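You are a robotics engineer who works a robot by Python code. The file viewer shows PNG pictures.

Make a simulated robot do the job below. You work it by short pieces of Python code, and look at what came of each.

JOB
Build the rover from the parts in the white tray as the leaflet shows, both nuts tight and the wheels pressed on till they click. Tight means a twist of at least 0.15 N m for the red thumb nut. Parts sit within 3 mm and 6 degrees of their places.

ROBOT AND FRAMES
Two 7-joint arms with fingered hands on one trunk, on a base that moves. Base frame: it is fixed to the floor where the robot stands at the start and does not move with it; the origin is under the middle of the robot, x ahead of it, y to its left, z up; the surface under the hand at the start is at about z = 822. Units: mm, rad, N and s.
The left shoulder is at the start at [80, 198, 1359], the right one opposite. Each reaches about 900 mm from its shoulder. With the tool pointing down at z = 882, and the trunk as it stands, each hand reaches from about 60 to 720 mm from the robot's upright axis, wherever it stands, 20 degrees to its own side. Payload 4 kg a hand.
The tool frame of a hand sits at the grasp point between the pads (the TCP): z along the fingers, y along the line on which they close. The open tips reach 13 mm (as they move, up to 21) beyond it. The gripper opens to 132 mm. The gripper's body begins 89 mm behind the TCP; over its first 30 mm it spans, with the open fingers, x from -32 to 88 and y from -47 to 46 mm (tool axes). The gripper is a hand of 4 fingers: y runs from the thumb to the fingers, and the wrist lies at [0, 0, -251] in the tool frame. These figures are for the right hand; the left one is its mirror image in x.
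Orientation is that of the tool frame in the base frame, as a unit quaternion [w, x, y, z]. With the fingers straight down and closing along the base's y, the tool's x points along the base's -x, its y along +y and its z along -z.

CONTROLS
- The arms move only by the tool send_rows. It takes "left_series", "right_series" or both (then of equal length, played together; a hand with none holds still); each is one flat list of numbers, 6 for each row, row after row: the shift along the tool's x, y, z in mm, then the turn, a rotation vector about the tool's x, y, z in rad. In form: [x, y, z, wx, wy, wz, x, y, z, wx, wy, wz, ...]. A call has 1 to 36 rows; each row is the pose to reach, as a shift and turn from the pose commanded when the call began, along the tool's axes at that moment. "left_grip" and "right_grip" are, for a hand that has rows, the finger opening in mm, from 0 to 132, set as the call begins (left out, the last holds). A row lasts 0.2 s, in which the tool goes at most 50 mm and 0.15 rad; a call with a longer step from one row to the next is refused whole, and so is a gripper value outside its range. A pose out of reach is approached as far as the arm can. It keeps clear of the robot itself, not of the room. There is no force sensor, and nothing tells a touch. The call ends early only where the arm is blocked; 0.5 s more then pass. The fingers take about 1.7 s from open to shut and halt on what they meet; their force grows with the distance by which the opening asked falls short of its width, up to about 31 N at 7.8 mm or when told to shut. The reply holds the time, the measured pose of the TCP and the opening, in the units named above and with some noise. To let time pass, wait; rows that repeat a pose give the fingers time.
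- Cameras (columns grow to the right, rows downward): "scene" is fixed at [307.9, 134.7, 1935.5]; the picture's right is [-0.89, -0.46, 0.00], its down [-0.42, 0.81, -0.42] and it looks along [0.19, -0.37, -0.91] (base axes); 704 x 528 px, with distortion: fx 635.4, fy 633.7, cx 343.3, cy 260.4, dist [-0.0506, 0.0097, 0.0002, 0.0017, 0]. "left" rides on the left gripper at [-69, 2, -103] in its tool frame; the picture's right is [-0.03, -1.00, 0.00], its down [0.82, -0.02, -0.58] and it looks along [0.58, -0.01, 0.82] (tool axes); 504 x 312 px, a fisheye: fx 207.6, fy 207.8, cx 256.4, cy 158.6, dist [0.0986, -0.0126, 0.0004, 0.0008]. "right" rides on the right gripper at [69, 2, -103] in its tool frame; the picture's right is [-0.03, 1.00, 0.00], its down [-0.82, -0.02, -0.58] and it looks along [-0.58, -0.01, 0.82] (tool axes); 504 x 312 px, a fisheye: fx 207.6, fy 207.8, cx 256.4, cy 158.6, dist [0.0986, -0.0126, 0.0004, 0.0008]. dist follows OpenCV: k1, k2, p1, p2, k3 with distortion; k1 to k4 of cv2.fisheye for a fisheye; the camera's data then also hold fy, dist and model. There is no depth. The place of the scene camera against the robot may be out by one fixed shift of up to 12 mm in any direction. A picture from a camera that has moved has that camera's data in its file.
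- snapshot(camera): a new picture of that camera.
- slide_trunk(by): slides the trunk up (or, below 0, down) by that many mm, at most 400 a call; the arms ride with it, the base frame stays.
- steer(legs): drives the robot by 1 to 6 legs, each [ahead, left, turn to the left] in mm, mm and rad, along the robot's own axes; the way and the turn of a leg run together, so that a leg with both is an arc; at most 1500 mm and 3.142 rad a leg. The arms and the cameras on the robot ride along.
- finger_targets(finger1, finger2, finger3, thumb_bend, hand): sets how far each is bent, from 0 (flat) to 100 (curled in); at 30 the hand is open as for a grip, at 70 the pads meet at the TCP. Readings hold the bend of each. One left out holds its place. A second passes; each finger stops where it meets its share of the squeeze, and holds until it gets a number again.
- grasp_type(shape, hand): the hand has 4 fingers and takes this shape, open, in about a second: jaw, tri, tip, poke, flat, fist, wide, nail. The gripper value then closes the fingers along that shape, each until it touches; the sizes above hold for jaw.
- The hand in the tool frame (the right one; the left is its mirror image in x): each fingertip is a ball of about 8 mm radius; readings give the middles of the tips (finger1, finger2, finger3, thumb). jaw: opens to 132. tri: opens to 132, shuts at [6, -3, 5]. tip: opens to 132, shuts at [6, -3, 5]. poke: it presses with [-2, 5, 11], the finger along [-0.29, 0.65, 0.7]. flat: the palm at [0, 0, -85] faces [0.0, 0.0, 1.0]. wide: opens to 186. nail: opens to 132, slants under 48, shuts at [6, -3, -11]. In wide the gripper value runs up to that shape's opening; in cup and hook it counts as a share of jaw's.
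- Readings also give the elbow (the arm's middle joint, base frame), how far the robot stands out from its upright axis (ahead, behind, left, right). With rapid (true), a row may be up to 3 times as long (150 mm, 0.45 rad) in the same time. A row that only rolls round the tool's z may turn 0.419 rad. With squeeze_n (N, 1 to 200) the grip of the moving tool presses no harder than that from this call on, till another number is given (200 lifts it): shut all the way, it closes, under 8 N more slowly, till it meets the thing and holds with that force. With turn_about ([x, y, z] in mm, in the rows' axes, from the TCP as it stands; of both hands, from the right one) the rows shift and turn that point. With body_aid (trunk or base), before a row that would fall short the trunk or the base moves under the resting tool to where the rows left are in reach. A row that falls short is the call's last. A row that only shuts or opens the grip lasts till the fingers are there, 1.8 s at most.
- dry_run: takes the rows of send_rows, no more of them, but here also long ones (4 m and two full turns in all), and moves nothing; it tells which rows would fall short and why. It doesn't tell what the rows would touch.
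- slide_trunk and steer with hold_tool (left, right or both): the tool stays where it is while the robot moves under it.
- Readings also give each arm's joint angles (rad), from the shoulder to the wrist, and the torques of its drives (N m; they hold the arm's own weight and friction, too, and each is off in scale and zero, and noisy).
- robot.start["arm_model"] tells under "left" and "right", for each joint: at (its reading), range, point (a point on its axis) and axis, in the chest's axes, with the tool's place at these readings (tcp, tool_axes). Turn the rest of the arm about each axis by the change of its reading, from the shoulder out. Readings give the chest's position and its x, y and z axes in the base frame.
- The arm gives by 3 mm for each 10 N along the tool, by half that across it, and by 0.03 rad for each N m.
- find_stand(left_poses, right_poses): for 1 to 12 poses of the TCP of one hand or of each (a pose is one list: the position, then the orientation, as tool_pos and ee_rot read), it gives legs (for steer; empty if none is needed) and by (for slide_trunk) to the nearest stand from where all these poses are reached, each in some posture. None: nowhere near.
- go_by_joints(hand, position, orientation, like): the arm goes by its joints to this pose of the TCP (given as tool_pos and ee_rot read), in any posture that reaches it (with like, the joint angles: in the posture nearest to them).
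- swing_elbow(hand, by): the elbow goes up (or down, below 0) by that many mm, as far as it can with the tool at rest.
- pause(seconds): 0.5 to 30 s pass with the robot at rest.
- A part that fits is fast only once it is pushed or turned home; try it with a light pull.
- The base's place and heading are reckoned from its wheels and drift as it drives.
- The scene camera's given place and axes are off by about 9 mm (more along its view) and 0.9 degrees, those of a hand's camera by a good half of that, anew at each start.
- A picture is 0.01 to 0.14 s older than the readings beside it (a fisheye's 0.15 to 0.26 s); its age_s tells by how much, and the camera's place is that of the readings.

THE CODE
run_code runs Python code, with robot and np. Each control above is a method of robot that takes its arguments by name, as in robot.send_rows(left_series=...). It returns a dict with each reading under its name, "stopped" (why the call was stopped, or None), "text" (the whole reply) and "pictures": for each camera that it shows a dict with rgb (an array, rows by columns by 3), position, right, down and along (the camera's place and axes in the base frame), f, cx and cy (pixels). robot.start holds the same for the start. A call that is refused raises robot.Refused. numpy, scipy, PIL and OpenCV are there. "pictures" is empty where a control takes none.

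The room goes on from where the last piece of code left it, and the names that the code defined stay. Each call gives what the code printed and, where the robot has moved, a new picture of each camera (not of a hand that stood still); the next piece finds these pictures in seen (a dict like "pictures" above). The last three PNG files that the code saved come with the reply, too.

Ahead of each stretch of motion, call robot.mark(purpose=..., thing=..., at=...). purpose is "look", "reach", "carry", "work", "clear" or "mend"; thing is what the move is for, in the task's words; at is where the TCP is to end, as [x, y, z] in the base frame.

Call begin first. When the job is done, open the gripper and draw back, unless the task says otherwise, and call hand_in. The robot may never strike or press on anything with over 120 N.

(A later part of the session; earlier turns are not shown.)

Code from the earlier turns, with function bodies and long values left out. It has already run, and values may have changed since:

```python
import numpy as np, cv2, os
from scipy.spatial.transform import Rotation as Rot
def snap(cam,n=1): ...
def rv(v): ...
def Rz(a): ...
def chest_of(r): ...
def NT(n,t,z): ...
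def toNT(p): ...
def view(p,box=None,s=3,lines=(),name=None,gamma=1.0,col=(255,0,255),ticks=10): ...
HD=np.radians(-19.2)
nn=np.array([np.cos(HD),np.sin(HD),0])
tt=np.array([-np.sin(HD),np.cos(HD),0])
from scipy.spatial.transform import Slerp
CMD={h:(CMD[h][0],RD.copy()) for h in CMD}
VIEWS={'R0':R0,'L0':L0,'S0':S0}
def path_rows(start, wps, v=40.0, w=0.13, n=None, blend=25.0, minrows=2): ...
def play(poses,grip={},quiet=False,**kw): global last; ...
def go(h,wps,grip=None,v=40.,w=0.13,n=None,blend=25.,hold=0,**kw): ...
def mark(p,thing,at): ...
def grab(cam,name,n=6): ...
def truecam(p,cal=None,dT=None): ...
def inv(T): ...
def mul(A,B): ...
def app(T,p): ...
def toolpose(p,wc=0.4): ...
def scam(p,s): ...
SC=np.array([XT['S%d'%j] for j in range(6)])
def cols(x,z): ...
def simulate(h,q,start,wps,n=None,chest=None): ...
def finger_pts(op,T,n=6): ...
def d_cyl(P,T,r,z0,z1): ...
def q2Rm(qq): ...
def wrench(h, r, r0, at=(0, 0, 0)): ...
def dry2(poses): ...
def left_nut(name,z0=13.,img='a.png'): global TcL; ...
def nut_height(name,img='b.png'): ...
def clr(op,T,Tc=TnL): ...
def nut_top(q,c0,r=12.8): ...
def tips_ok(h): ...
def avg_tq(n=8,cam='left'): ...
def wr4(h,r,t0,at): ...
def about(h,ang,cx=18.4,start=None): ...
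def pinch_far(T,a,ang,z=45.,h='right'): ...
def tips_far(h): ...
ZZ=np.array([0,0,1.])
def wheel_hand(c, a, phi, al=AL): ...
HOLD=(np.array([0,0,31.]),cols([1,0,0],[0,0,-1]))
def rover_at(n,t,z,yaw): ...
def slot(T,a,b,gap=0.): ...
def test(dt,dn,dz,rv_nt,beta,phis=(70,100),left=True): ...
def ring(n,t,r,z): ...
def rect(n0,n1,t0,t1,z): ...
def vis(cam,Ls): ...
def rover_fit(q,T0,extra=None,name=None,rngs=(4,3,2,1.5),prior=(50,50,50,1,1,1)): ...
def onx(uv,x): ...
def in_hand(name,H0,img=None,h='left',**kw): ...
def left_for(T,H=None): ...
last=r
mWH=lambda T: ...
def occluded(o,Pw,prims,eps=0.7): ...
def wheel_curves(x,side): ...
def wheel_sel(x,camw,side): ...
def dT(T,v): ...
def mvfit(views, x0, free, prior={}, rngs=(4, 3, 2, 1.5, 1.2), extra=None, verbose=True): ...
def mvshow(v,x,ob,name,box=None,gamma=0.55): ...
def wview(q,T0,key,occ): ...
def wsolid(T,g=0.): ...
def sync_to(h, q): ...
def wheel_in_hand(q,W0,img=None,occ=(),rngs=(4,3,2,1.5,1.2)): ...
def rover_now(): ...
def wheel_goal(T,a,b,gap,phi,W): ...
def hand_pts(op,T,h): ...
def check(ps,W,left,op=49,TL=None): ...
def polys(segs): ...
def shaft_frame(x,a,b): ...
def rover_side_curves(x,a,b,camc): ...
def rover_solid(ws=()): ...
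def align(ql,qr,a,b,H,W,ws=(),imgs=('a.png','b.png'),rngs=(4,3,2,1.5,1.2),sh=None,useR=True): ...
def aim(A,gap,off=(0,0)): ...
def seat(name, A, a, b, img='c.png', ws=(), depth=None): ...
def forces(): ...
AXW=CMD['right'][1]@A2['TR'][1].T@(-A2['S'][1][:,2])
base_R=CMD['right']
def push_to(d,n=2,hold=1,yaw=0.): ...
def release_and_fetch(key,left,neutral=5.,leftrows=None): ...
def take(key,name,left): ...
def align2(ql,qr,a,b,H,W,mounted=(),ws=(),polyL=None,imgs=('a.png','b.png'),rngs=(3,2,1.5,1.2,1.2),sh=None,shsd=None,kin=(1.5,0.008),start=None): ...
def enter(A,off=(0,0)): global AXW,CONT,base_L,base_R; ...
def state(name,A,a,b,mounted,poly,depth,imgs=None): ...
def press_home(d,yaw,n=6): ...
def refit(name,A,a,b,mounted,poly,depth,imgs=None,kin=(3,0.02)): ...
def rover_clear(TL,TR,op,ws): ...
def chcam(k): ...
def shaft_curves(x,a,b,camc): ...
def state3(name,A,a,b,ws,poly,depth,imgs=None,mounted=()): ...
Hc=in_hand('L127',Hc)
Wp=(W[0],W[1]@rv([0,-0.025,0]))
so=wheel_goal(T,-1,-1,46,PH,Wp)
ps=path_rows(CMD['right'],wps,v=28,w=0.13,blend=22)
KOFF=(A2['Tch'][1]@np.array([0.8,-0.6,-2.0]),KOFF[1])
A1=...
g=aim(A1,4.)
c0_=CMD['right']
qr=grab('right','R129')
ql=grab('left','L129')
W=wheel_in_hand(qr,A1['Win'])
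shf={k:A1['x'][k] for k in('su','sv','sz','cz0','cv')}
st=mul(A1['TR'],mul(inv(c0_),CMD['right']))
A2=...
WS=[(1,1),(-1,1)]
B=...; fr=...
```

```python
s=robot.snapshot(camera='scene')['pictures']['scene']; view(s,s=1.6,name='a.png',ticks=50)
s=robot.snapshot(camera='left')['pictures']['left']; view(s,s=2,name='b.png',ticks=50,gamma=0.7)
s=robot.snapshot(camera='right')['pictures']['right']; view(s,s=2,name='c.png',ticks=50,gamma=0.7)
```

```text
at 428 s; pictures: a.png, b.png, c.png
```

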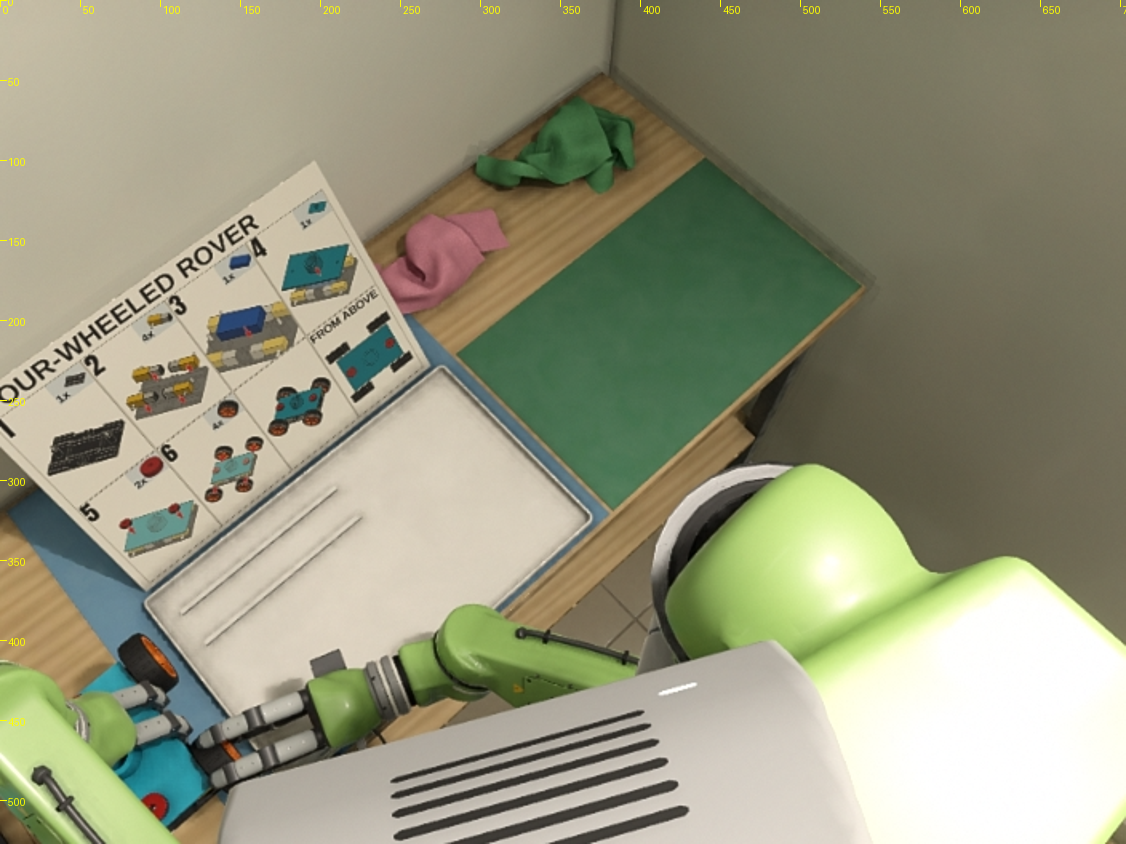

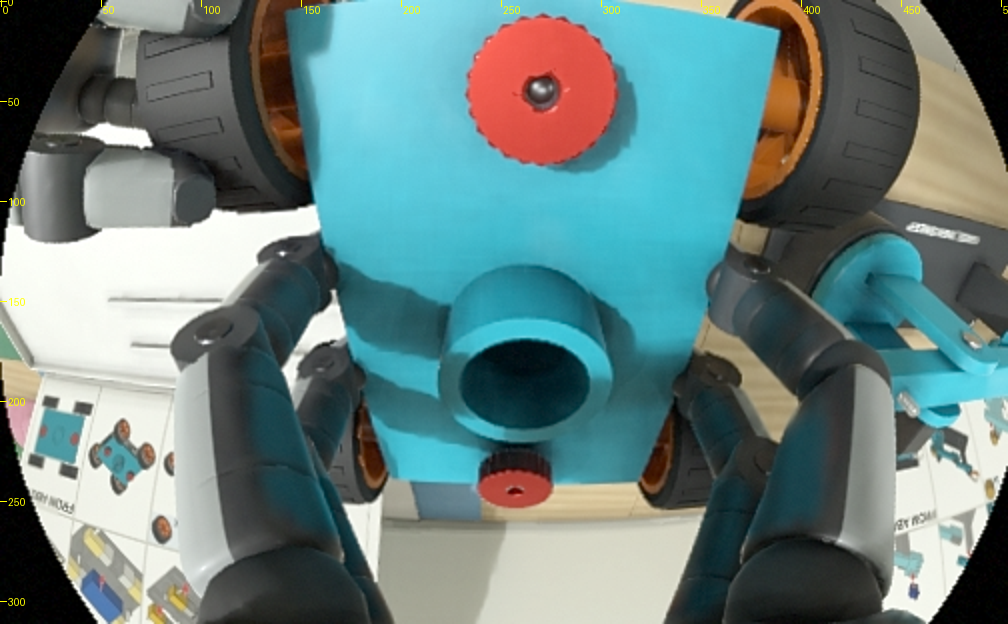

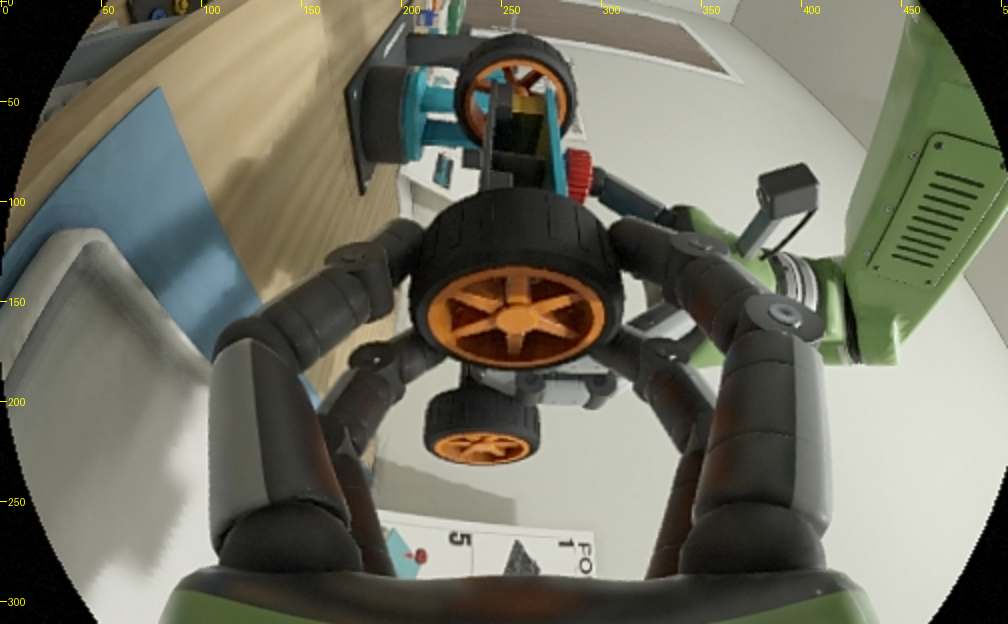

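```python
P0=base_R[0]+AXW*5.7; Rr_=base_R[1]
Pb=P0-AXW*50
print(toNT(P0),toNT(Pb),toNT(Rr_[:,0]),toNT(Rr_[:,2]))
for (n_,t_,z_,yw) in [(470,20,990,0),(450,10,1000,0.3),(450,10,1000,-0.3),(480,0,980,0.5)]:
    Rend=Rz(HD+yw)@cols([-1,0,0],[0,0,-1])
    wps=[(Pb,Rr_),(NT(n_,t_,z_),Rend)]
    qs,wst,mg=simulate('right',last['right_joint angles'],(P0,Rr_),wps,chest=chest_of(last))
    print((n_,t_,z_,yw),'worst',round(wst,1),'margin',mg.round(2)); print(qs[::3].round(2)); print(qs[-1].round(2))
ps=path_rows((P0,Rr_),[(Pb,Rr_),(NT(470,20,990),Rz(HD)@cols([-1,0,0],[0,0,-1]))])
check(ps,None,[],64)
print([round(rover_clear(CMD['left'],T,64,[(1,1),(-1,1),(1,-1)])) for T in ps])
```

```text
[515.27395972 392.13823308 948.89030195] [515.17948522 342.14335073 948.18120831] [-0.93177943  0.33883888 -0.13028932] [0.33383286 0.94077222 0.05918835]
(470, 20, 990, 0) worst 4.9 margin [1.37 0.02 0.21 0.63 0.72 0.   1.15]
[[-0.5  -0.64  0.5   1.48  2.14 -0.92 -1.86]
 [-0.16 -0.74  0.53  1.6   1.98 -1.28 -1.55]
 [ 0.16 -0.89  0.71  1.85  1.7  -1.79 -1.04]
 [ 0.27 -0.94  0.92  1.94  1.65 -2.3  -0.67]
 [ 0.25 -1.03  1.22  1.87  1.6  -2.72 -0.43]
 [ 0.18 -1.13  1.44  1.76  1.35 -2.86 -0.42]]
[ 0.17 -1.14  1.45  1.75  1.32 -2.86 -0.43]
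(450, 10, 1000, 0.3) worst 15.9 margin [1.37 0.   0.24 0.66 0.72 0.   1.15]
[[-0.5  -0.64  0.5   1.48  2.14 -0.92 -1.86]
 [-0.17 -0.73  0.52  1.59  2.01 -1.29 -1.57]
 [ 0.17 -0.85  0.68  1.82  1.78 -1.85 -1.1 ]
 [ 0.3  -0.91  0.9   1.91  1.79 -2.4  -0.76]
 [ 0.32 -1.08  1.26  1.83  1.77 -2.79 -0.6 ]
 [ 0.25 -1.15  1.41  1.83  1.43 -2.86 -0.74]]
[ 0.24 -1.15  1.41  1.85  1.3  -2.86 -0.81]
(450, 10, 1000, -0.3) worst 15.8 margin [1.37 0.   0.25 0.53 0.72 0.   1.15]
[[-0.5  -0.64  0.5   1.48  2.14 -0.92 -1.86]
 [-0.17 -0.76  0.53  1.61  1.98 -1.25 -1.55]
 [ 0.17 -0.95  0.7   1.9   1.66 -1.72 -1.01]
 [ 0.32 -1.02  0.9   2.03  1.58 -2.23 -0.6 ]
 [ 0.31 -1.07  1.15  2.    1.6  -2.73 -0.23]
 [ 0.24 -1.15  1.4   1.87  1.33 -2.86 -0.2 ]]
[ 0.24 -1.15  1.41  1.85  1.3  -2.86 -0.21]
(480, 0, 980, 0.5) worst 0.0 margin [1.37 0.05 0.17 0.75 0.72 0.07 1.15]
[[-0.5  -0.64  0.5   1.48  2.14 -0.92 -1.86]
 [-0.15 -0.72  0.52  1.58  2.01 -1.32 -1.56]
 [ 0.18 -0.79  0.68  1.77  1.82 -1.92 -1.12]
 [ 0.3  -0.81  0.9   1.81  1.86 -2.47 -0.81]
 [ 0.31 -0.99  1.3   1.66  1.76 -2.8  -0.76]
 [ 0.27 -1.1   1.48  1.63  1.37 -2.8  -1.01]]
[ 0.25 -1.09  1.46  1.67  1.22 -2.78 -1.1 ]
rack [999, 999, 999, 999, 999, 999, 999, 999, 999, 999, 999, 999, 999, 999, 999, 999]
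left hand [25, 47, 71, 90, 110, 130, 151, 172, 193, 216, 239, 260, 281, 304, 318, 323]
lowest [879, 879, 886, 896, 903, 910, 916, 922, 929, 936, 943, 951, 959, 968, 975, 977]
[0, 26, 52, 73, 95, 116, 138, 161, 183, 207, 231, 253, 274, 296, 312, 316]
at 428 s; pictures: none, as the robot has not moved
```

```python
def endR(az,dip,roll=0):
    z=np.array([np.cos(az)*np.cos(dip),np.sin(az)*np.cos(dip),-np.sin(dip)]); zw=Rz(HD)@z
    # smallest turn from the present orientation
    a=np.cross(Rr_[:,2],zw); ang=np.arctan2(np.linalg.norm(a),Rr_[:,2]@zw)
    return rv(zw*roll)@rv(a/np.linalg.norm(a)*ang)@Rr_
for (n_,t_,z_,az,dip,roll) in [(560,30,1000,1.0,0.9,0),(560,30,1000,0.6,0.7,0),(600,30,1000,0.6,0.5,0),(580,20,1000,1.0,1.1,0),(600,30,1020,0.3,0.5,0),(560,30,1000,0.6,0.7,0.5),(560,30,1000,0.6,0.7,-0.5)]:
    Rend=endR(az,dip,roll)
    wps=[(Pb,Rr_),(NT(n_,t_,z_),Rend)]
    qs,wst,mg=simulate('right',last['right_joint angles'],(P0,Rr_),wps,chest=chest_of(last))
    print((n_,t_,z_,az,dip,roll),'worst',round(wst,1),'margin',mg.round(2),'wrist',toNT(NT(n_,t_,z_)-251*Rend[:,2]).round(),'x',toNT(Rend[:,0]).round(2)); print(qs[::4].round(2)); print(qs[-1].round(2))
    dry2({'right':path_rows((P0,Rr_),wps)})
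```

```text
(560, 30, 1000, 1.0, 0.9, 0) worst 0.0 margin [1.25 0.32 0.51 0.74 0.72 0.24 1.15] wrist [ 476. -101. 1197.] x [-0.92  0.37 -0.15]
[[-0.5  -0.64  0.5   1.48  2.14 -0.92 -1.86]
 [ 0.04 -0.79  0.58  1.68  1.9  -1.46 -1.35]
 [ 0.5  -0.8   0.85  1.82  1.81 -2.2  -0.73]
 [ 0.62 -0.74  1.15  1.65  1.83 -2.63 -0.43]]
[ 0.62 -0.74  1.15  1.65  1.83 -2.63 -0.43]
right hand would fall short: row 5, 6, 7, 8, 9, 10, 11, 12 (row 5: the arm would meet the robot's body; short by 22.0 mm and 0.07 rad; another posture of the arm reaches the last pose; with body_aid the robot looks for a place from which the rows are in reach)
(560, 30, 1000, 0.6, 0.7, 0) worst 0.0 margin [1.13 0.22 0.81 0.56 0.72 0.79 1.15] wrist [ 402.  -78. 1162.] x [-0.71  0.65 -0.26]
[[-0.5  -0.64  0.5   1.48  2.14 -0.92 -1.86]
 [ 0.01 -0.82  0.55  1.7   1.91 -1.33 -1.45]
 [ 0.56 -0.93  0.71  1.96  1.68 -1.84 -0.98]
 [ 0.74 -0.85  0.84  2.01  1.55 -2.08 -0.75]]
[ 0.74 -0.85  0.84  2.01  1.55 -2.08 -0.75]
right hand would fall short: row 5, 6, 7, 8, 9, 10, 11, 12 (row 5: the arm would meet the robot's body; short by 16.0 mm and 0.052 rad; another posture of the arm reaches the last pose; with body_aid the robot looks for a place from which the rows are in reach)
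(600, 30, 1000, 0.6, 0.5, 0) worst 0.0 margin [1.12 0.29 0.91 0.67 0.72 0.99 1.15] wrist [ 418.  -94. 1120.] x [-0.65  0.72 -0.24]
[[-0.5  -0.64  0.5   1.48  2.14 -0.92 -1.86]
 [ 0.01 -0.79  0.53  1.67  1.96 -1.33 -1.48]
 [ 0.55 -0.85  0.66  1.87  1.76 -1.73 -1.06]
 [ 0.74 -0.74  0.75  1.9   1.63 -1.87 -0.86]]
[ 0.74 -0.74  0.75  1.9   1.63 -1.87 -0.86]
right hand would fall short: row 5, 6, 7, 8, 9, 10, 11, 12 (row 5: the arm would meet the robot's body; short by 16.0 mm and 0.035 rad; another posture of the arm reaches the last pose; with body_aid the robot looks for a place from which the rows are in reach)
(580, 20, 1000, 1.0, 1.1, 0) worst 0.0 margin [1.37 0.33 0.39 0.76 0.72 0.17 1.15] wrist [ 518.  -76. 1224.] x [-0.94  0.32 -0.12]
[[-0.5  -0.64  0.5   1.48  2.14 -0.92 -1.86]
 [ 0.02 -0.79  0.59  1.68  1.87 -1.44 -1.33]
 [ 0.39 -0.78  0.87  1.81  1.71 -2.15 -0.7 ]
 [ 0.46 -0.68  1.23  1.56  1.68 -2.67 -0.35]]
[ 0.46 -0.68  1.26  1.53  1.66 -2.69 -0.35]
right hand would fall short: row 5, 6, 7, 8, 9, 10, 11, 12, 13 (row 5: the arm would meet the robot's body; short by 13.0 mm and 0.052 rad; another posture of the arm reaches the last pose; with body_aid the robot looks for a place from which the rows are in reach)
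(600, 30, 1020, 0.3, 0.5, 0) worst 0.0 margin [1.27 0.16 0.93 0.45 0.72 1.44 1.15] wrist [ 390.  -35. 1140.] x [-0.44  0.85 -0.31]
[[-0.5  -0.64  0.5   1.48  2.14 -0.92 -1.86]
 [-0.03 -0.83  0.53  1.71  1.93 -1.22 -1.52]
 [ 0.46 -0.99  0.65  2.01  1.56 -1.4  -1.13]
 [ 0.6  -0.94  0.72  2.11  1.24 -1.43 -0.87]]
[ 0.6  -0.94  0.72  2.11  1.24 -1.43 -0.87]
right hand would fall short: row 5, 6, 7, 8, 9, 10, 11, 12 (row 5: the arm would meet the robot's body; short by 4.0 mm and 0.017 rad; the last pose is in reach with the trunk moved by -50.0 mm; with body_aid the robot looks for a place from which the rows are in reach)
(560, 30, 1000, 0.6, 0.7, 0.5) worst 0.0 margin [1.13 0.17 0.75 0.58 0.72 0.81 1.15] wrist [ 402.  -78. 1162.] x [-0.48  0.87  0.11]
[[-0.5  -0.64  0.5   1.48  2.14 -0.92 -1.86]
 [-0.01 -0.84  0.54  1.69  1.93 -1.28 -1.41]
 [ 0.57 -0.98  0.72  1.96  1.67 -1.76 -0.73]
 [ 0.74 -0.9   0.91  1.97  1.54 -2.05 -0.28]]
[ 0.74 -0.9   0.91  1.97  1.54 -2.05 -0.28]
right hand would fall short: row 5, 6, 7, 8, 9, 10, 11, 12 (row 5: the arm would meet the robot's body; short by 13.0 mm and 0.035 rad; another posture of the arm reaches the last pose; with body_aid the robot looks for a place from which the rows are in reach)
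(560, 30, 1000, 0.6, 0.7, -0.5) worst 0.0 margin [1.13 0.26 0.88 0.52 0.72 0.76 1.15] wrist [ 402.  -78. 1162.] x [-0.77  0.27 -0.58]
[[-0.5  -0.64  0.5   1.48  2.14 -0.92 -1.86]
 [ 0.03 -0.81  0.56  1.7   1.89 -1.4  -1.48]
 [ 0.55 -0.88  0.7   1.97  1.7  -1.93 -1.22]
 [ 0.74 -0.8   0.78  2.05  1.57 -2.1  -1.22]]
[ 0.74 -0.8   0.78  2.05  1.57 -2.1  -1.22]
right hand would fall short: row 5, 6, 7, 8, 9, 10, 11, 12 (row 5: the arm would meet the robot's body; short by 20.0 mm and 0.07 rad; another posture of the arm reaches the last pose; with body_aid the robot looks for a place from which the rows are in reach)
at 428 s; pictures: scene
```

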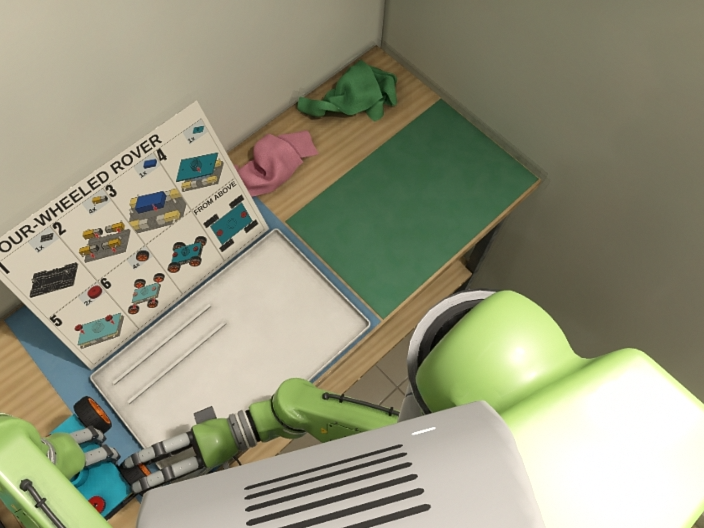

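```python
opts={}
for key,(n_,t_,z_,yw,dip) in enumerate([(600,20,980,0,1.57),(600,20,980,-0.6,1.57),(600,20,980,-1.2,1.57),(620,20,980,-0.6,1.3),(570,20,980,-0.6,1.57),(570,0,980,0.0,1.57)]):
    Rend=Rz(HD+yw)@cols([-1,0,0],[0,0,-1]); Rend=rv(nn*(1.57-dip))@Rend
    Rmid=Slerp([0,1],Rot.from_matrix([Rr_,Rend]))(0.55).as_matrix()
    wps=[(Pb,Rr_),(NT(580,250,965),Rmid),(NT(n_,t_,z_),Rend)]
    qs,wst,mg=simulate('right',last['right_joint angles'],(P0,Rr_),wps,chest=chest_of(last))
    print((n_,t_,z_,yw,dip),'worst',round(wst,1),'margin',mg.round(2),'wrist',toNT(NT(n_,t_,z_)-251*Rend[:,2]).round(),'x',toNT(Rend[:,0]).round(2)); print(qs[::4].round(2)); print(qs[-1].round(2))
    opts[key]=wps
    dry2({'right':path_rows((P0,Rr_),wps)})
```

```text
(600, 20, 980, 0, 1.57) worst 0.0 margin [1.37 0.4  0.18 0.85 0.72 0.09 1.15] wrist [ 600.   20. 1231.] x [-1. -0.  0.]
[[-0.5  -0.64  0.5   1.48  2.14 -0.92 -1.86]
 [-0.13 -0.74  0.6   1.64  1.79 -1.32 -1.35]
 [-0.08 -0.69  0.87  1.7   1.39 -1.82 -0.71]
 [ 0.03 -0.62  1.22  1.47  1.42 -2.55 -0.37]
 [ 0.1  -0.59  1.47  1.15  1.19 -2.75 -0.49]]
[ 0.1  -0.59  1.47  1.15  1.19 -2.75 -0.49]
every row is in reach
(600, 20, 980, -0.6, 1.57) worst 0.0 margin [1.37 0.32 0.17 0.79 0.72 0.13 1.15] wrist [ 600.   20. 1231.] x [-0.83  0.56  0.  ]
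[[-0.5  -0.64  0.5   1.48  2.14 -0.92 -1.86]
 [-0.18 -0.77  0.59  1.65  1.8  -1.19 -1.38]
 [-0.13 -0.82  0.86  1.78  1.25 -1.52 -0.61]
 [-0.04 -0.74  1.18  1.6   1.2  -2.21 -0.1 ]
 [ 0.1  -0.61  1.47  1.17  1.2  -2.72  0.1 ]]
[ 0.1  -0.6   1.49  1.13  1.17 -2.73  0.09]
every row is in reach
(600, 20, 980, -1.2, 1.57) worst 0.0 margin [1.37 0.2  0.12 0.76 0.72 0.2  1.15] wrist [ 600.   20. 1231.] x [-0.36  0.93  0.  ]
[[-0.5  -0.64  0.5   1.48  2.14 -0.92 -1.86]
 [-0.22 -0.8   0.58  1.66  1.82 -1.08 -1.41]
 [-0.21 -0.95  0.87  1.81  1.11 -1.21 -0.5 ]
 [-0.14 -0.89  1.18  1.7   0.97 -1.87  0.17]
 [ 0.07 -0.72  1.5   1.24  1.1  -2.53  0.55]]
[ 0.1  -0.63  1.54  1.09  1.12 -2.67  0.64]
every row is in reach
(620, 20, 980, -0.6, 1.3) worst 0.0 margin [1.37 0.36 0.18 0.83 0.72 0.12 1.15] wrist [ 620.  -47. 1222.] x [-0.83  0.54  0.15]
[[-0.5  -0.64  0.5   1.48  2.14 -0.92 -1.86]
 [-0.15 -0.76  0.59  1.64  1.81 -1.24 -1.34]
 [-0.05 -0.76  0.87  1.72  1.37 -1.67 -0.55]
 [ 0.16 -0.63  1.2   1.44  1.49 -2.4  -0.08]
 [ 0.27 -0.47  1.47  0.96  1.47 -2.74  0.06]]
[ 0.27 -0.47  1.47  0.96  1.47 -2.74  0.06]
every row is in reach
(570, 20, 980, -0.6, 1.57) worst 0.0 margin [1.37 0.32 0.13 0.79 0.72 0.12 1.15] wrist [ 570.   20. 1231.] x [-0.83  0.56  0.  ]
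[[-0.5  -0.64  0.5   1.48  2.14 -0.92 -1.86]
 [-0.18 -0.77  0.59  1.65  1.8  -1.19 -1.38]
 [-0.13 -0.82  0.86  1.78  1.25 -1.52 -0.61]
 [-0.04 -0.78  1.18  1.65  1.2  -2.21 -0.1 ]
 [ 0.11 -0.75  1.5   1.29  1.21 -2.73  0.1 ]]
[ 0.12 -0.75  1.53  1.25  1.18 -2.74  0.09]
every row is in reach
(570, 0, 980, 0.0, 1.57) worst 0.0 margin [1.37 0.4  0.14 0.85 0.72 0.08 1.15] wrist [ 570.    0. 1231.] x [-1. -0.  0.]
[[-0.5  -0.64  0.5   1.48  2.14 -0.92 -1.86]
 [-0.14 -0.74  0.59  1.63  1.81 -1.31 -1.37]
 [-0.08 -0.69  0.85  1.71  1.4  -1.79 -0.74]
 [ 0.03 -0.67  1.17  1.56  1.43 -2.47 -0.4 ]
 [ 0.17 -0.73  1.49  1.27  1.24 -2.77 -0.52]]
[ 0.18 -0.73  1.52  1.24  1.19 -2.75 -0.56]
right hand would fall short: row 15, 16, 17 (row 15: the arm would meet the robot's body; short by 27.0 mm and 0.087 rad; the last pose is in reach with the trunk moved by 50.0 mm; with body_aid the robot looks for a place from which the rows are in reach)
at 428 s; pictures: scene
```

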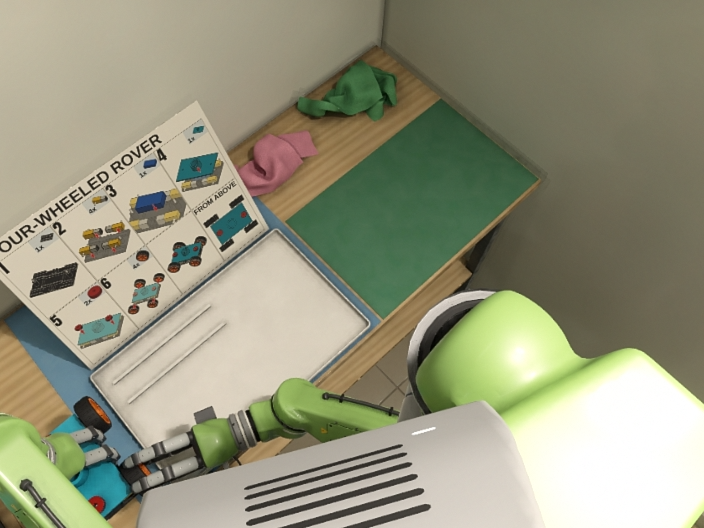

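```python
Rend=Rz(HD)@cols([-1,0,0],[0,0,-1])
Rmid=Slerp([0,1],Rot.from_matrix([Rr_,Rend]))(0.55).as_matrix()
wps=[(Pb,Rr_),(NT(580,245,965),Rmid),(NT(615,-15,980),Rend)]
ps=path_rows((P0,Rr_),wps)
check(ps,None,[],64)
rc=[round(rover_clear(CMD['left'],T,64,[(1,1),(-1,1),(1,-1)])) for T in ps]; print(rc)
r=dry2({'right':ps})
if r['text'].startswith('every row') and min(rc[1:])>10:
    mark('clear','last wheel',wps[-1][0])
    play({'right':[(P0,Rr_)]*3},{'right':64},quiet=True); print(last['right_opening'],last['stopped'],last['right_fingertips'])
```

```text
rack [999, 999, 999, 999, 999, 999, 999, 999, 999, 999, 999, 999, 999, 999, 999, 999, 999]
left hand [25, 46, 59, 65, 72, 77, 85, 94, 106, 134, 172, 208, 244, 280, 316, 341, 349]
lowest [879, 879, 886, 894, 900, 906, 912, 917, 922, 928, 934, 940, 946, 953, 960, 965, 967]
[-1, 25, 43, 52, 62, 72, 82, 91, 98, 123, 158, 194, 229, 265, 300, 326, 335]
every row is in reach
64.3 None [[18.3, 40.4, 4.8], [-17.4, 38.3, 4.1], [-18.7, -39.9, 5.6], [19.3, -40.6, 5.0]]
at 429 s; pictures: scene, right
```

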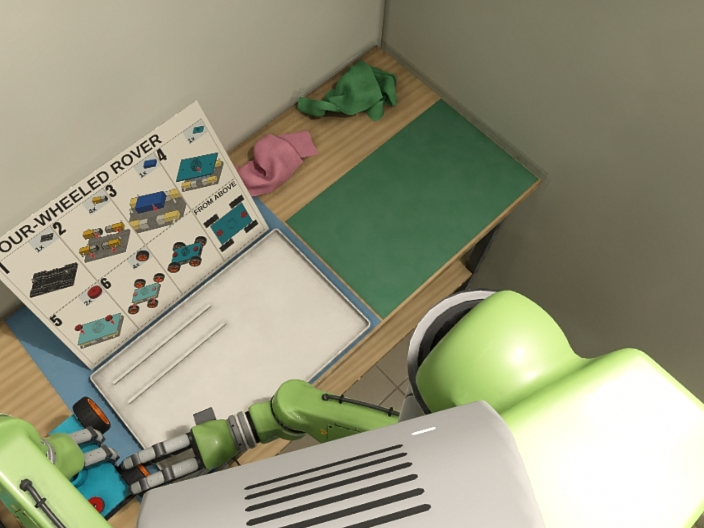

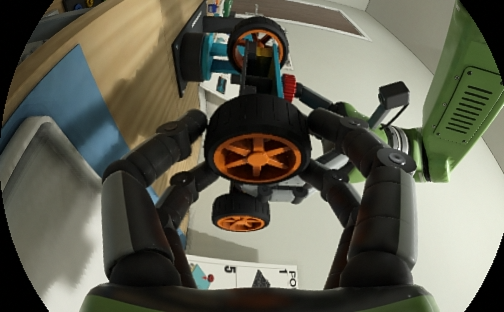

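```python
print([round(rover_clear(CMD['left'],T,64,[(1,1),(-1,1),(1,-1),(-1,-1)])) for T in ps])
r=play({'right':ps})
print('elbows',toNT(np.array(last['right_elbow'])).round(),toNT(np.array(last['left_elbow'])).round(),last['stands out'],last['right_joint angles'])
```

```text
[-1, 10, 27, 36, 46, 56, 67, 79, 92, 120, 157, 194, 229, 265, 300, 326, 335]
right NT [616.3 -15.6 979.4] err [ 1.3 -0.6 -0.6] rot [ 0.002 -0.     0.002] open 64.3 q [ 0.2  -0.48  1.4   1.13  1.24 -2.8  -0.53]
t 432.6 stopped None chest z 1346.5
elbows [ 330.   42. 1125.] [ 286.  453. 1118.] [501.0, 275.0, 283.0, 341.0] [0.197, -0.476, 1.398, 1.126, 1.243, -2.803, -0.531]
at 433 s; pictures: scene, right
```

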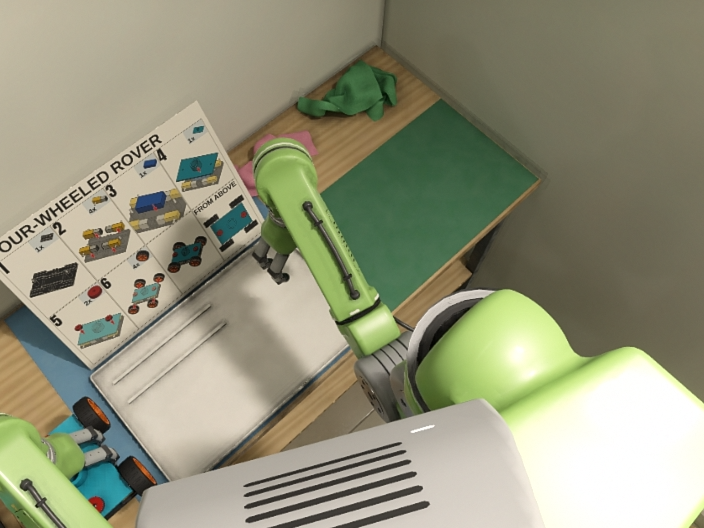

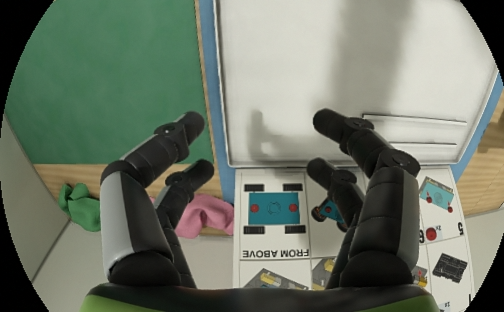

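```python
old=np.array(last['robot x, y, heading']); oldr={k:v for k,v in last.items() if k!='pictures'}
mark('carry','rover',CMD['left'][0]-350*tt)
last=robot.steer(legs=[[0,-350,0]]); print(last['text'][:300])
new=np.array(last['robot x, y, heading']); print(old,new,toNT(np.r_[new[:2],0]),last['stopped'],last['stands out'])
Rd=Rz(new[2]-old[2])
for h in('left','right'):
    P,R=CMD[h]; CMD[h]=(Rd@(P-np.r_[old[:2],0])+np.r_[new[:2],0],Rd@R)
    print(h,toNT(CMD[h][0]).round(1),toNT(np.array(last[h+'_tool_pos'])).round(1),Rot.from_matrix(q2Rm(last[h+'_ee_rot'])@CMD[h][1].T).as_rotvec().round(4),last[h+'_opening'])
```

```text
time: 445.4
left_tool_pos: [585.3, -78.4, 953.2]
left_ee_rot: [-0.012, 0.986, -0.165, -0.002]
left_opening: 82.4
left_shape: jaw
left_bend: [45.0, 45.0, 47.0, 46.0]
left_fingertips: [[-17.8, 50.6, 5.6], [18.2, 50.3, 6.6], [18.0, -45.7, 6.2], [-18.1, -51.9, 4.7]]
left_joint angles: [0.017, -0.709, 1.
[245.6   185.4    -0.338] [ 134.    -141.4     -0.338] [173.04817746 -89.46668809   0.        ] None [501.0, 275.0, 284.0, 340.0]
left [581.  117.7 953.3] [578.5 118.4 953.2] [ 0.0013 -0.0044  0.0049] 82.4
right [ 617.1 -360.3  980. ] [ 616.1 -358.9  981. ] [ 0.     -0.      0.0015] 64.3
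at 445 s; pictures: scene, right, left
```

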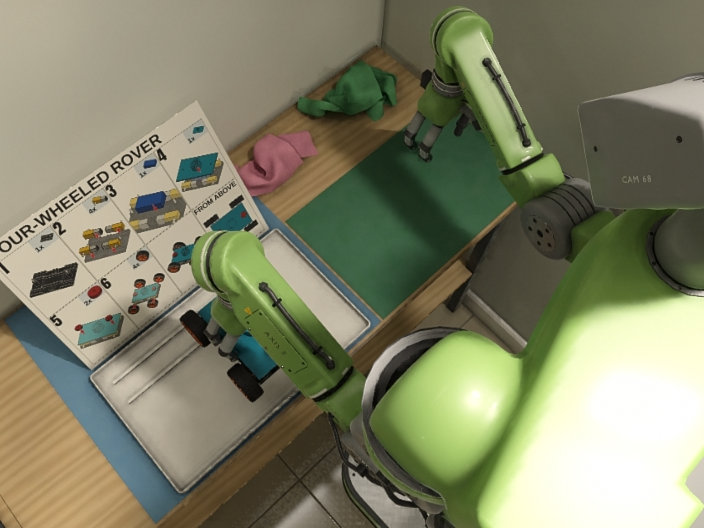

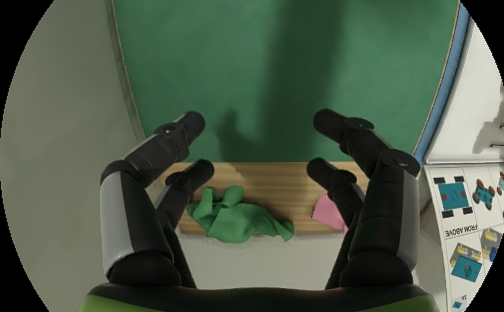

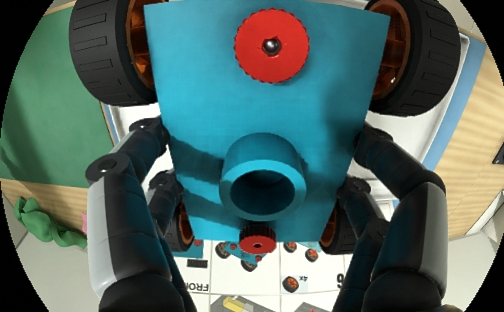

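```python
Hn=in_hand('Lset0',Hc,img='a.png')
print('old',inv(Hc)[0].round(2),Rot.from_matrix(HOLD[1]@Hc[1]).as_rotvec().round(4))
qr=grab('right','Rset0'); tc=truecam(qr)
def rect(n0,n1,t0,t1,z,k=20):
    c=[NT(n0,t0,z),NT(n1,t0,z),NT(n1,t1,z),NT(n0,t1,z),NT(n0,t0,z)]
    return np.concatenate([np.linspace(c[i],c[i+1],k) for i in range(4)])
Ls=[rect(586-95,586+95,-190-80,-190+80,820.3),(rect(472,745,-60,374,835),(0,255,255))]
view(tc,s=2,lines=Ls,name='b.png',ticks=50)
sc_=scam(snap('scene',3),SC); view(sc_,box=(150,60,560,400),s=2.5,lines=Ls,name='c.png',ticks=50)
```

```text
segfit n 288 rms 0.28 [-0.0457  1.357  -0.061  -0.0024  0.0079  0.0031]
tool in chassis [ 0.77  1.73 22.16] tilt [ 0.0034  0.0217 -0.0001] world [576.9 117.8 931.1] [ 0.03  -0.027  0.999]
tips in chassis [[-16.9, -48.9, 16.3], [19.1, -48.6, 16.1], [18.9, 47.4, 16.2], [-17.2, 53.6, 16.9]]
old [ 0.8   2.91 22.11] [-0.0045  0.0186  0.0023]
at 445 s; pictures: a.png, b.png, c.png
```

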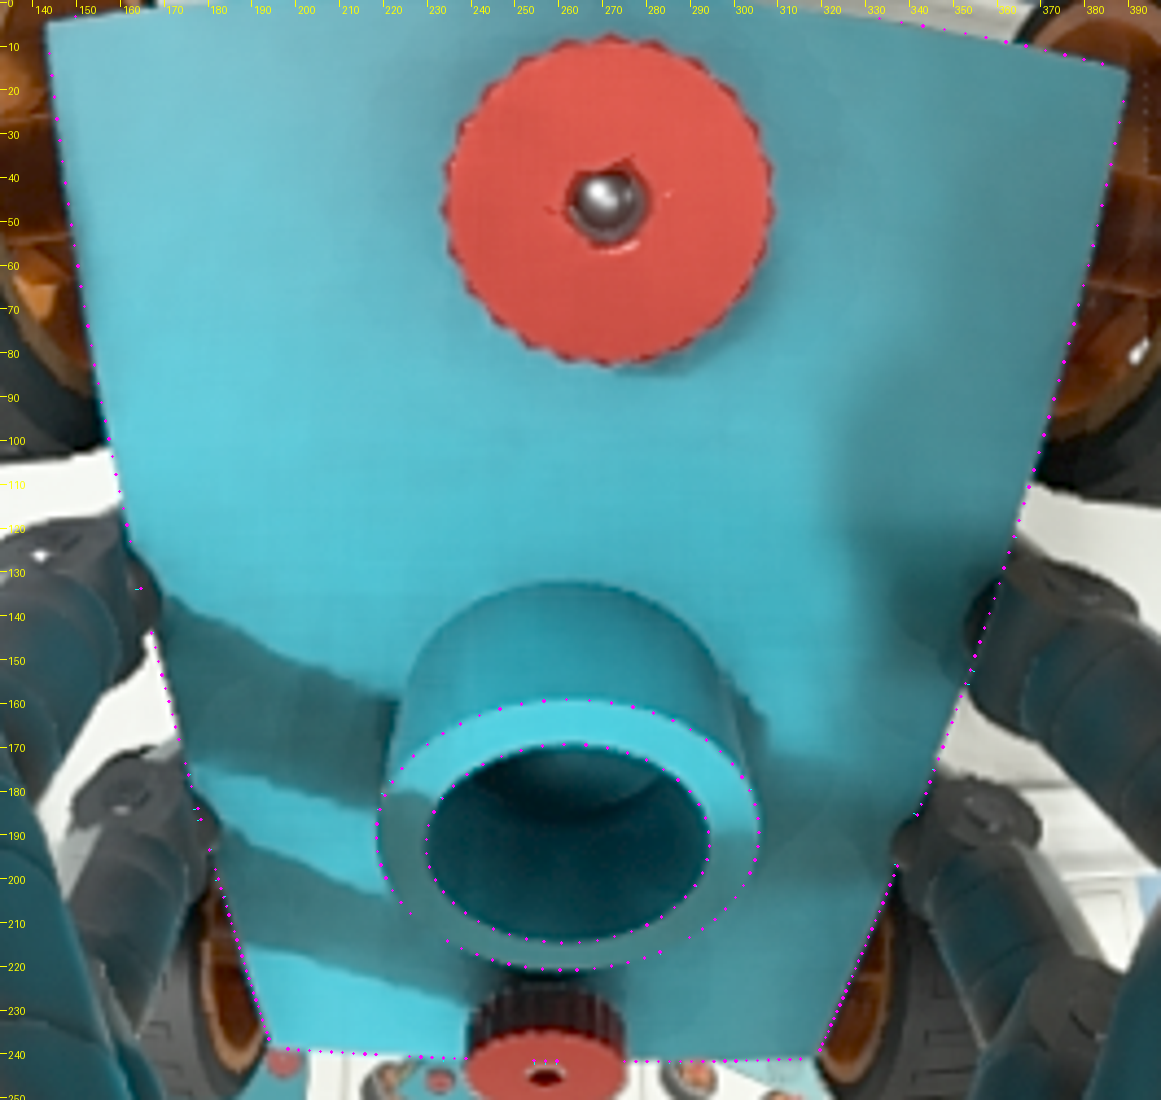

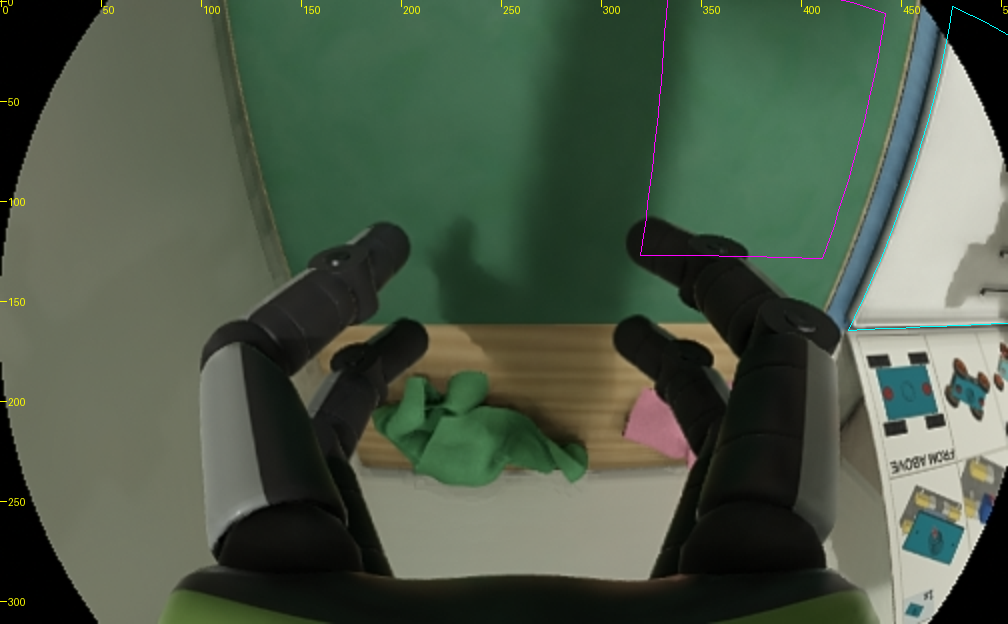

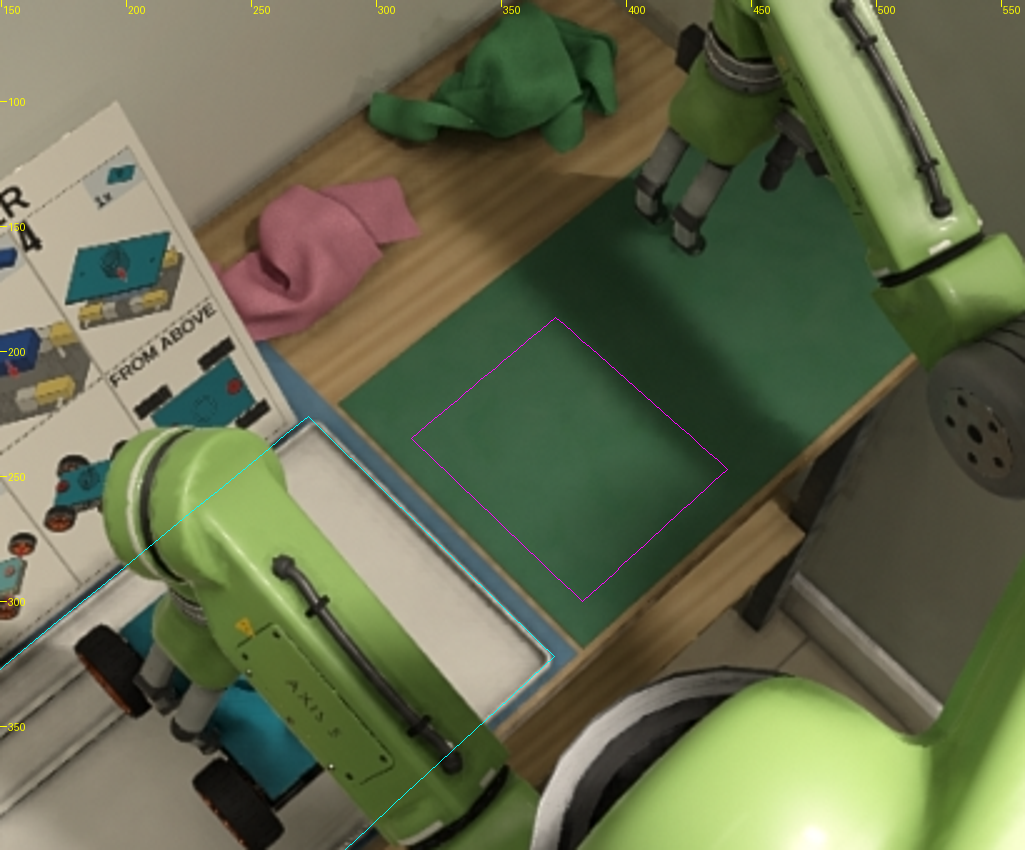

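```python
Hc=Hn; sync_to('left',VIEWS['Lset0'])
ZS=820.3+17.5
T1_=left_for(rover_at(600,-165,915,0)); T2_=left_for(rover_at(603,-190,880,0)); T3_=left_for(rover_at(603,-190,ZS+5,0))
ps=path_rows(CMD['left'],[T1_,T2_,T3_],v=30.,blend=40.)
# clearances: wheel bottoms over the tray rim, and hand to hand
rp=hand_pts(64,CMD['right'],'right'); RP=np.array([p for p,r in rp]); RRr=np.array([r for p,r in rp])
print([(round(toNT(mul(T,Hc)[0])[1]+80),round(mul(T,Hc)[0][2]-17.5)) for T in ps])
print('hand gap',[round(min((np.linalg.norm(RP-p,axis=1)-RRr-r).min() for p,r in hand_pts(118,T,'left'))) for T in ps])
r=dry2({'left':ps+[left_for(rover_at(603,-190,ZS-3,0))]})
if r['text'].startswith('every row'):
    mark('carry','rover',left_for(rover_at(603,-190,ZS,0))[0])
    r=play({'left':ps}); FREE=last
    Hn=in_hand('Lset1',Hc)
```

```text
[(191, 913), (170, 912), (142, 910), (114, 909), (86, 907), (58, 906), (30, 904), (2, 902), (-26, 901), (-54, 899), (-80, 895), (-99, 878), (-110, 853), (-110, 832), (-110, 825)]
hand gap [338, 318, 291, 263, 236, 209, 182, 155, 129, 103, 78, 65, 57, 60, 62]
every row is in reach
left NT [ 602.1 -188.9  864.5] err [-1.7 -0.6 -0.5] rot [-0.001 -0.001 -0.003] open 82.5 q [-0.71 -0.09  1.04  0.77  0.7  -2.09 -0.15]
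t 449.4 stopped None chest z 1344.0
segfit n 282 rms 0.26 [-0.3372  0.0926  0.005   0.0056  0.0023  0.0153]
tool in chassis [ 0.78  1.68 22.16] tilt [0.0057 0.037  0.0055] world [ 601.6 -190.3  842.6] [ 0.013 -0.002  1.   ]
tips in chassis [[-17.1, -48.9, 16.2], [18.9, -48.8, 16.5], [19.3, 47.2, 16.4], [-16.8, 53.9, 16.4]]
at 449 s; pictures: scene, left
```

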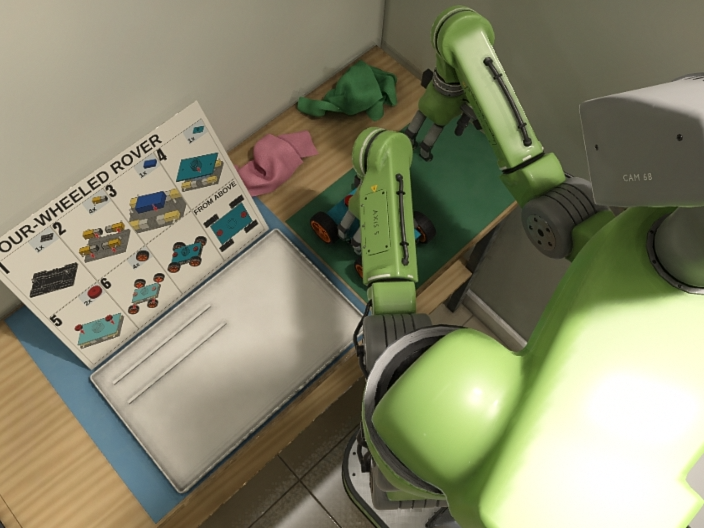

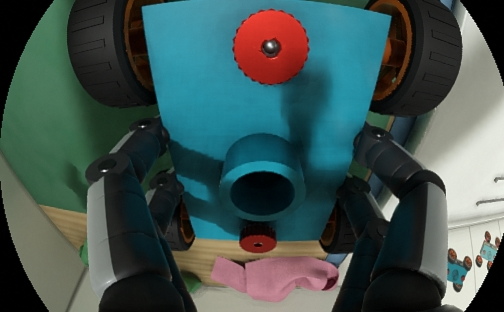

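```python
Pl_,Rl_=CMD['left']
go('left',(Pl_-ZZ*6.0,Rl_),n=4,hold=1)
print('force',wrench('left',last,FREE,at=(0,0,5)))
Hn=in_hand('Lset2',Hn)
qr=grab('right','Rset2'); view(qr,box=(280,0,504,170),s=5,name='a.png',ticks=20,gamma=0.7)
```

```text
left NT [ 603.2 -187.8  858.7] err [-0.6  0.5 -0.3] rot [-0.001 -0.001 -0.003] open 82.5 q [-0.71 -0.09  1.02  0.77  0.69 -2.08 -0.16]
t 450.5 stopped None chest z 1344.0
force [ 1.1 -0.1 -1.4]
segfit n 282 rms 0.26 [ 0.0337  0.0131  0.0266  0.0004 -0.0002 -0.0018]
tool in chassis [ 0.78  1.66 22.13] tilt [0.0056 0.0352 0.0058] world [ 602.2 -189.3  837.1] [ 0.012 -0.002  1.   ]
tips in chassis [[-17.1, -48.9, 16.2], [18.9, -48.8, 16.5], [19.3, 47.2, 16.3], [-16.8, 53.9, 16.4]]
at 451 s; pictures: scene, left, a.png
```

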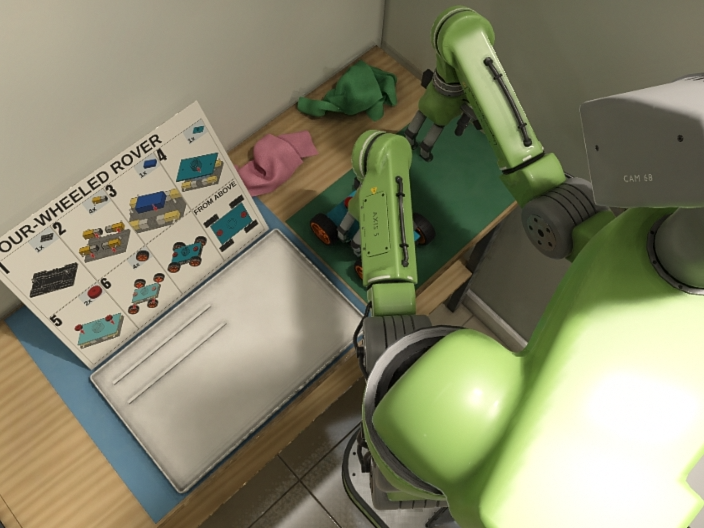

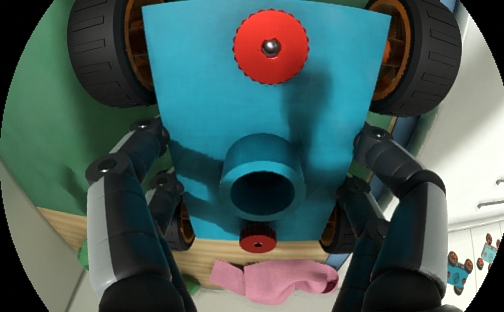

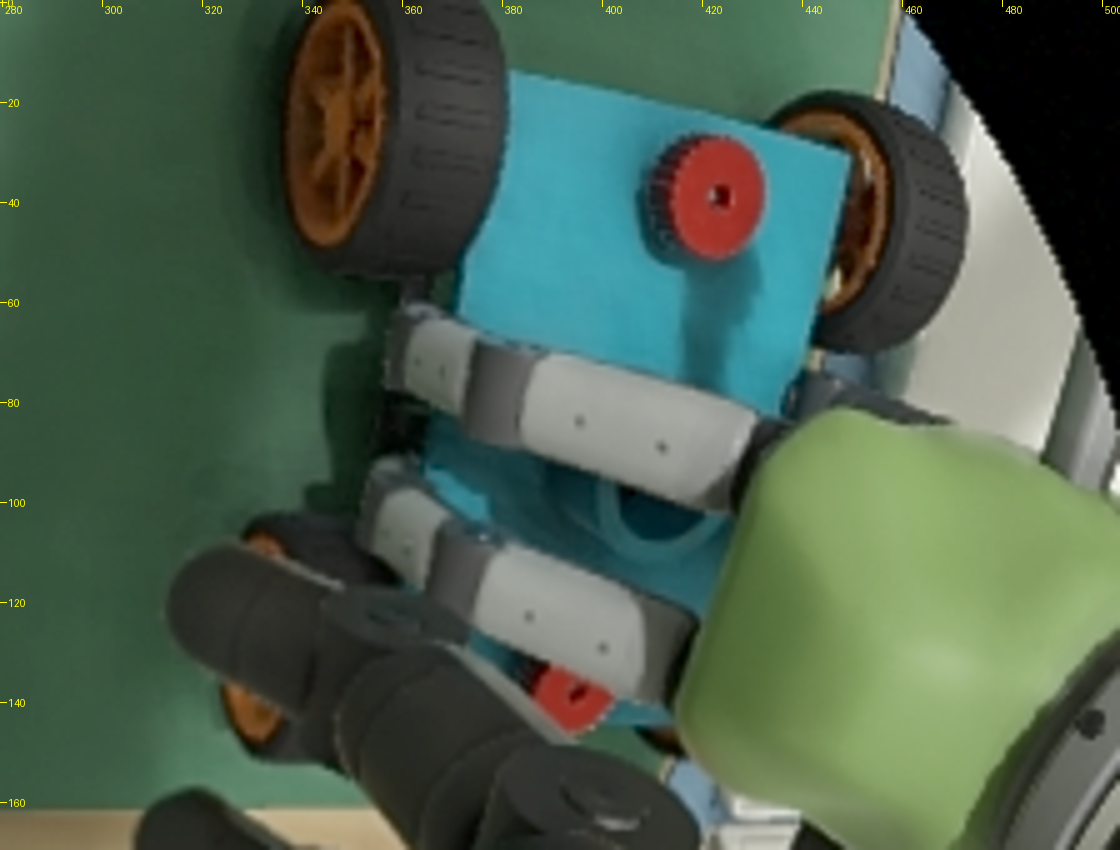

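```python
Pl_,Rl_=CMD['left']
go('left',(Pl_-ZZ*1.5,rv(-0.008*tt)@Rl_),n=2,hold=1)
print('force',wrench('left',last,FREE,at=(0,0,5)))
Hn=in_hand('Lset3',Hn)
# finger clearance to wheels and plate when opened and lifted
Tt=toolpose(VIEWS['Lset3']); Tch_=mul(Tt,Hn)
for op in(104,110,116,122):
    out=[]
    for dz in(0,10,20,30,40,50):
        pts=finger_pts(op,(Tt[0]+ZZ*dz,Tt[1]))
        dw=min(d_cyl(p,mul(Tch_,(np.array([a*62.3,b*67,15]),cols([0,0,1],[0,1,0]))),32.5,-13,13)-r for p,r in pts for a in(1,-1) for b in(1,-1))
        dp=min(abs(app(inv(Tch_),p)[1])-r for p,r in pts if app(inv(Tch_),p)[2]<45) if dz<28 else 0
        out.append((round(dw,1),round(dp,1)))
    print(op,out)
```

```text
left NT [ 603.2 -187.9  858.4] err [-0.5  0.4  0.9] rot [ 0.001  0.003 -0.005] open 82.5 q [-0.71 -0.09  1.02  0.77  0.69 -2.07 -0.16]
t 451.3 stopped None chest z 1344.0
force [ 1.8 -0.3 -3.9]
segfit n 282 rms 0.26 [ 0.0107  0.0044  0.0966 -0.0002 -0.0004 -0.0028]
tool in chassis [ 0.84  1.65 22.04] tilt [0.0052 0.0324 0.0056] world [ 602.3 -189.4  836.8] [ 0.006 -0.002  1.   ]
tips in chassis [[-17.1, -48.9, 16.1], [19.0, -48.8, 16.3], [19.3, 47.2, 16.2], [-16.8, 53.9, 16.4]]
104 [(np.float64(2.2), np.float64(48.1)), (np.float64(4.0), np.float64(49.9)), (np.float64(7.7), np.float64(49.9)), (np.float64(13.1), 0), (np.float64(19.7), 0), (np.float64(27.1), 0)]
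110 [(np.float64(2.2), np.float64(49.5)), (np.float64(3.9), np.float64(52.0)), (np.float64(7.7), np.float64(52.7)), (np.float64(13.1), 0), (np.float64(19.7), 0), (np.float64(27.1), 0)]
116 [(np.float64(2.2), np.float64(51.0)), (np.float64(3.9), np.float64(54.0)), (np.float64(7.7), np.float64(55.4)), (np.float64(13.1), 0), (np.float64(19.6), 0), (np.float64(27.1), 0)]
122 [(np.float64(2.2), np.float64(52.4)), (np.float64(3.9), np.float64(56.0)), (np.float64(7.7), np.float64(58.2)), (np.float64(13.1), 0), (np.float64(19.6), 0), (np.float64(27.0), 0)]
at 451 s; pictures: scene
```

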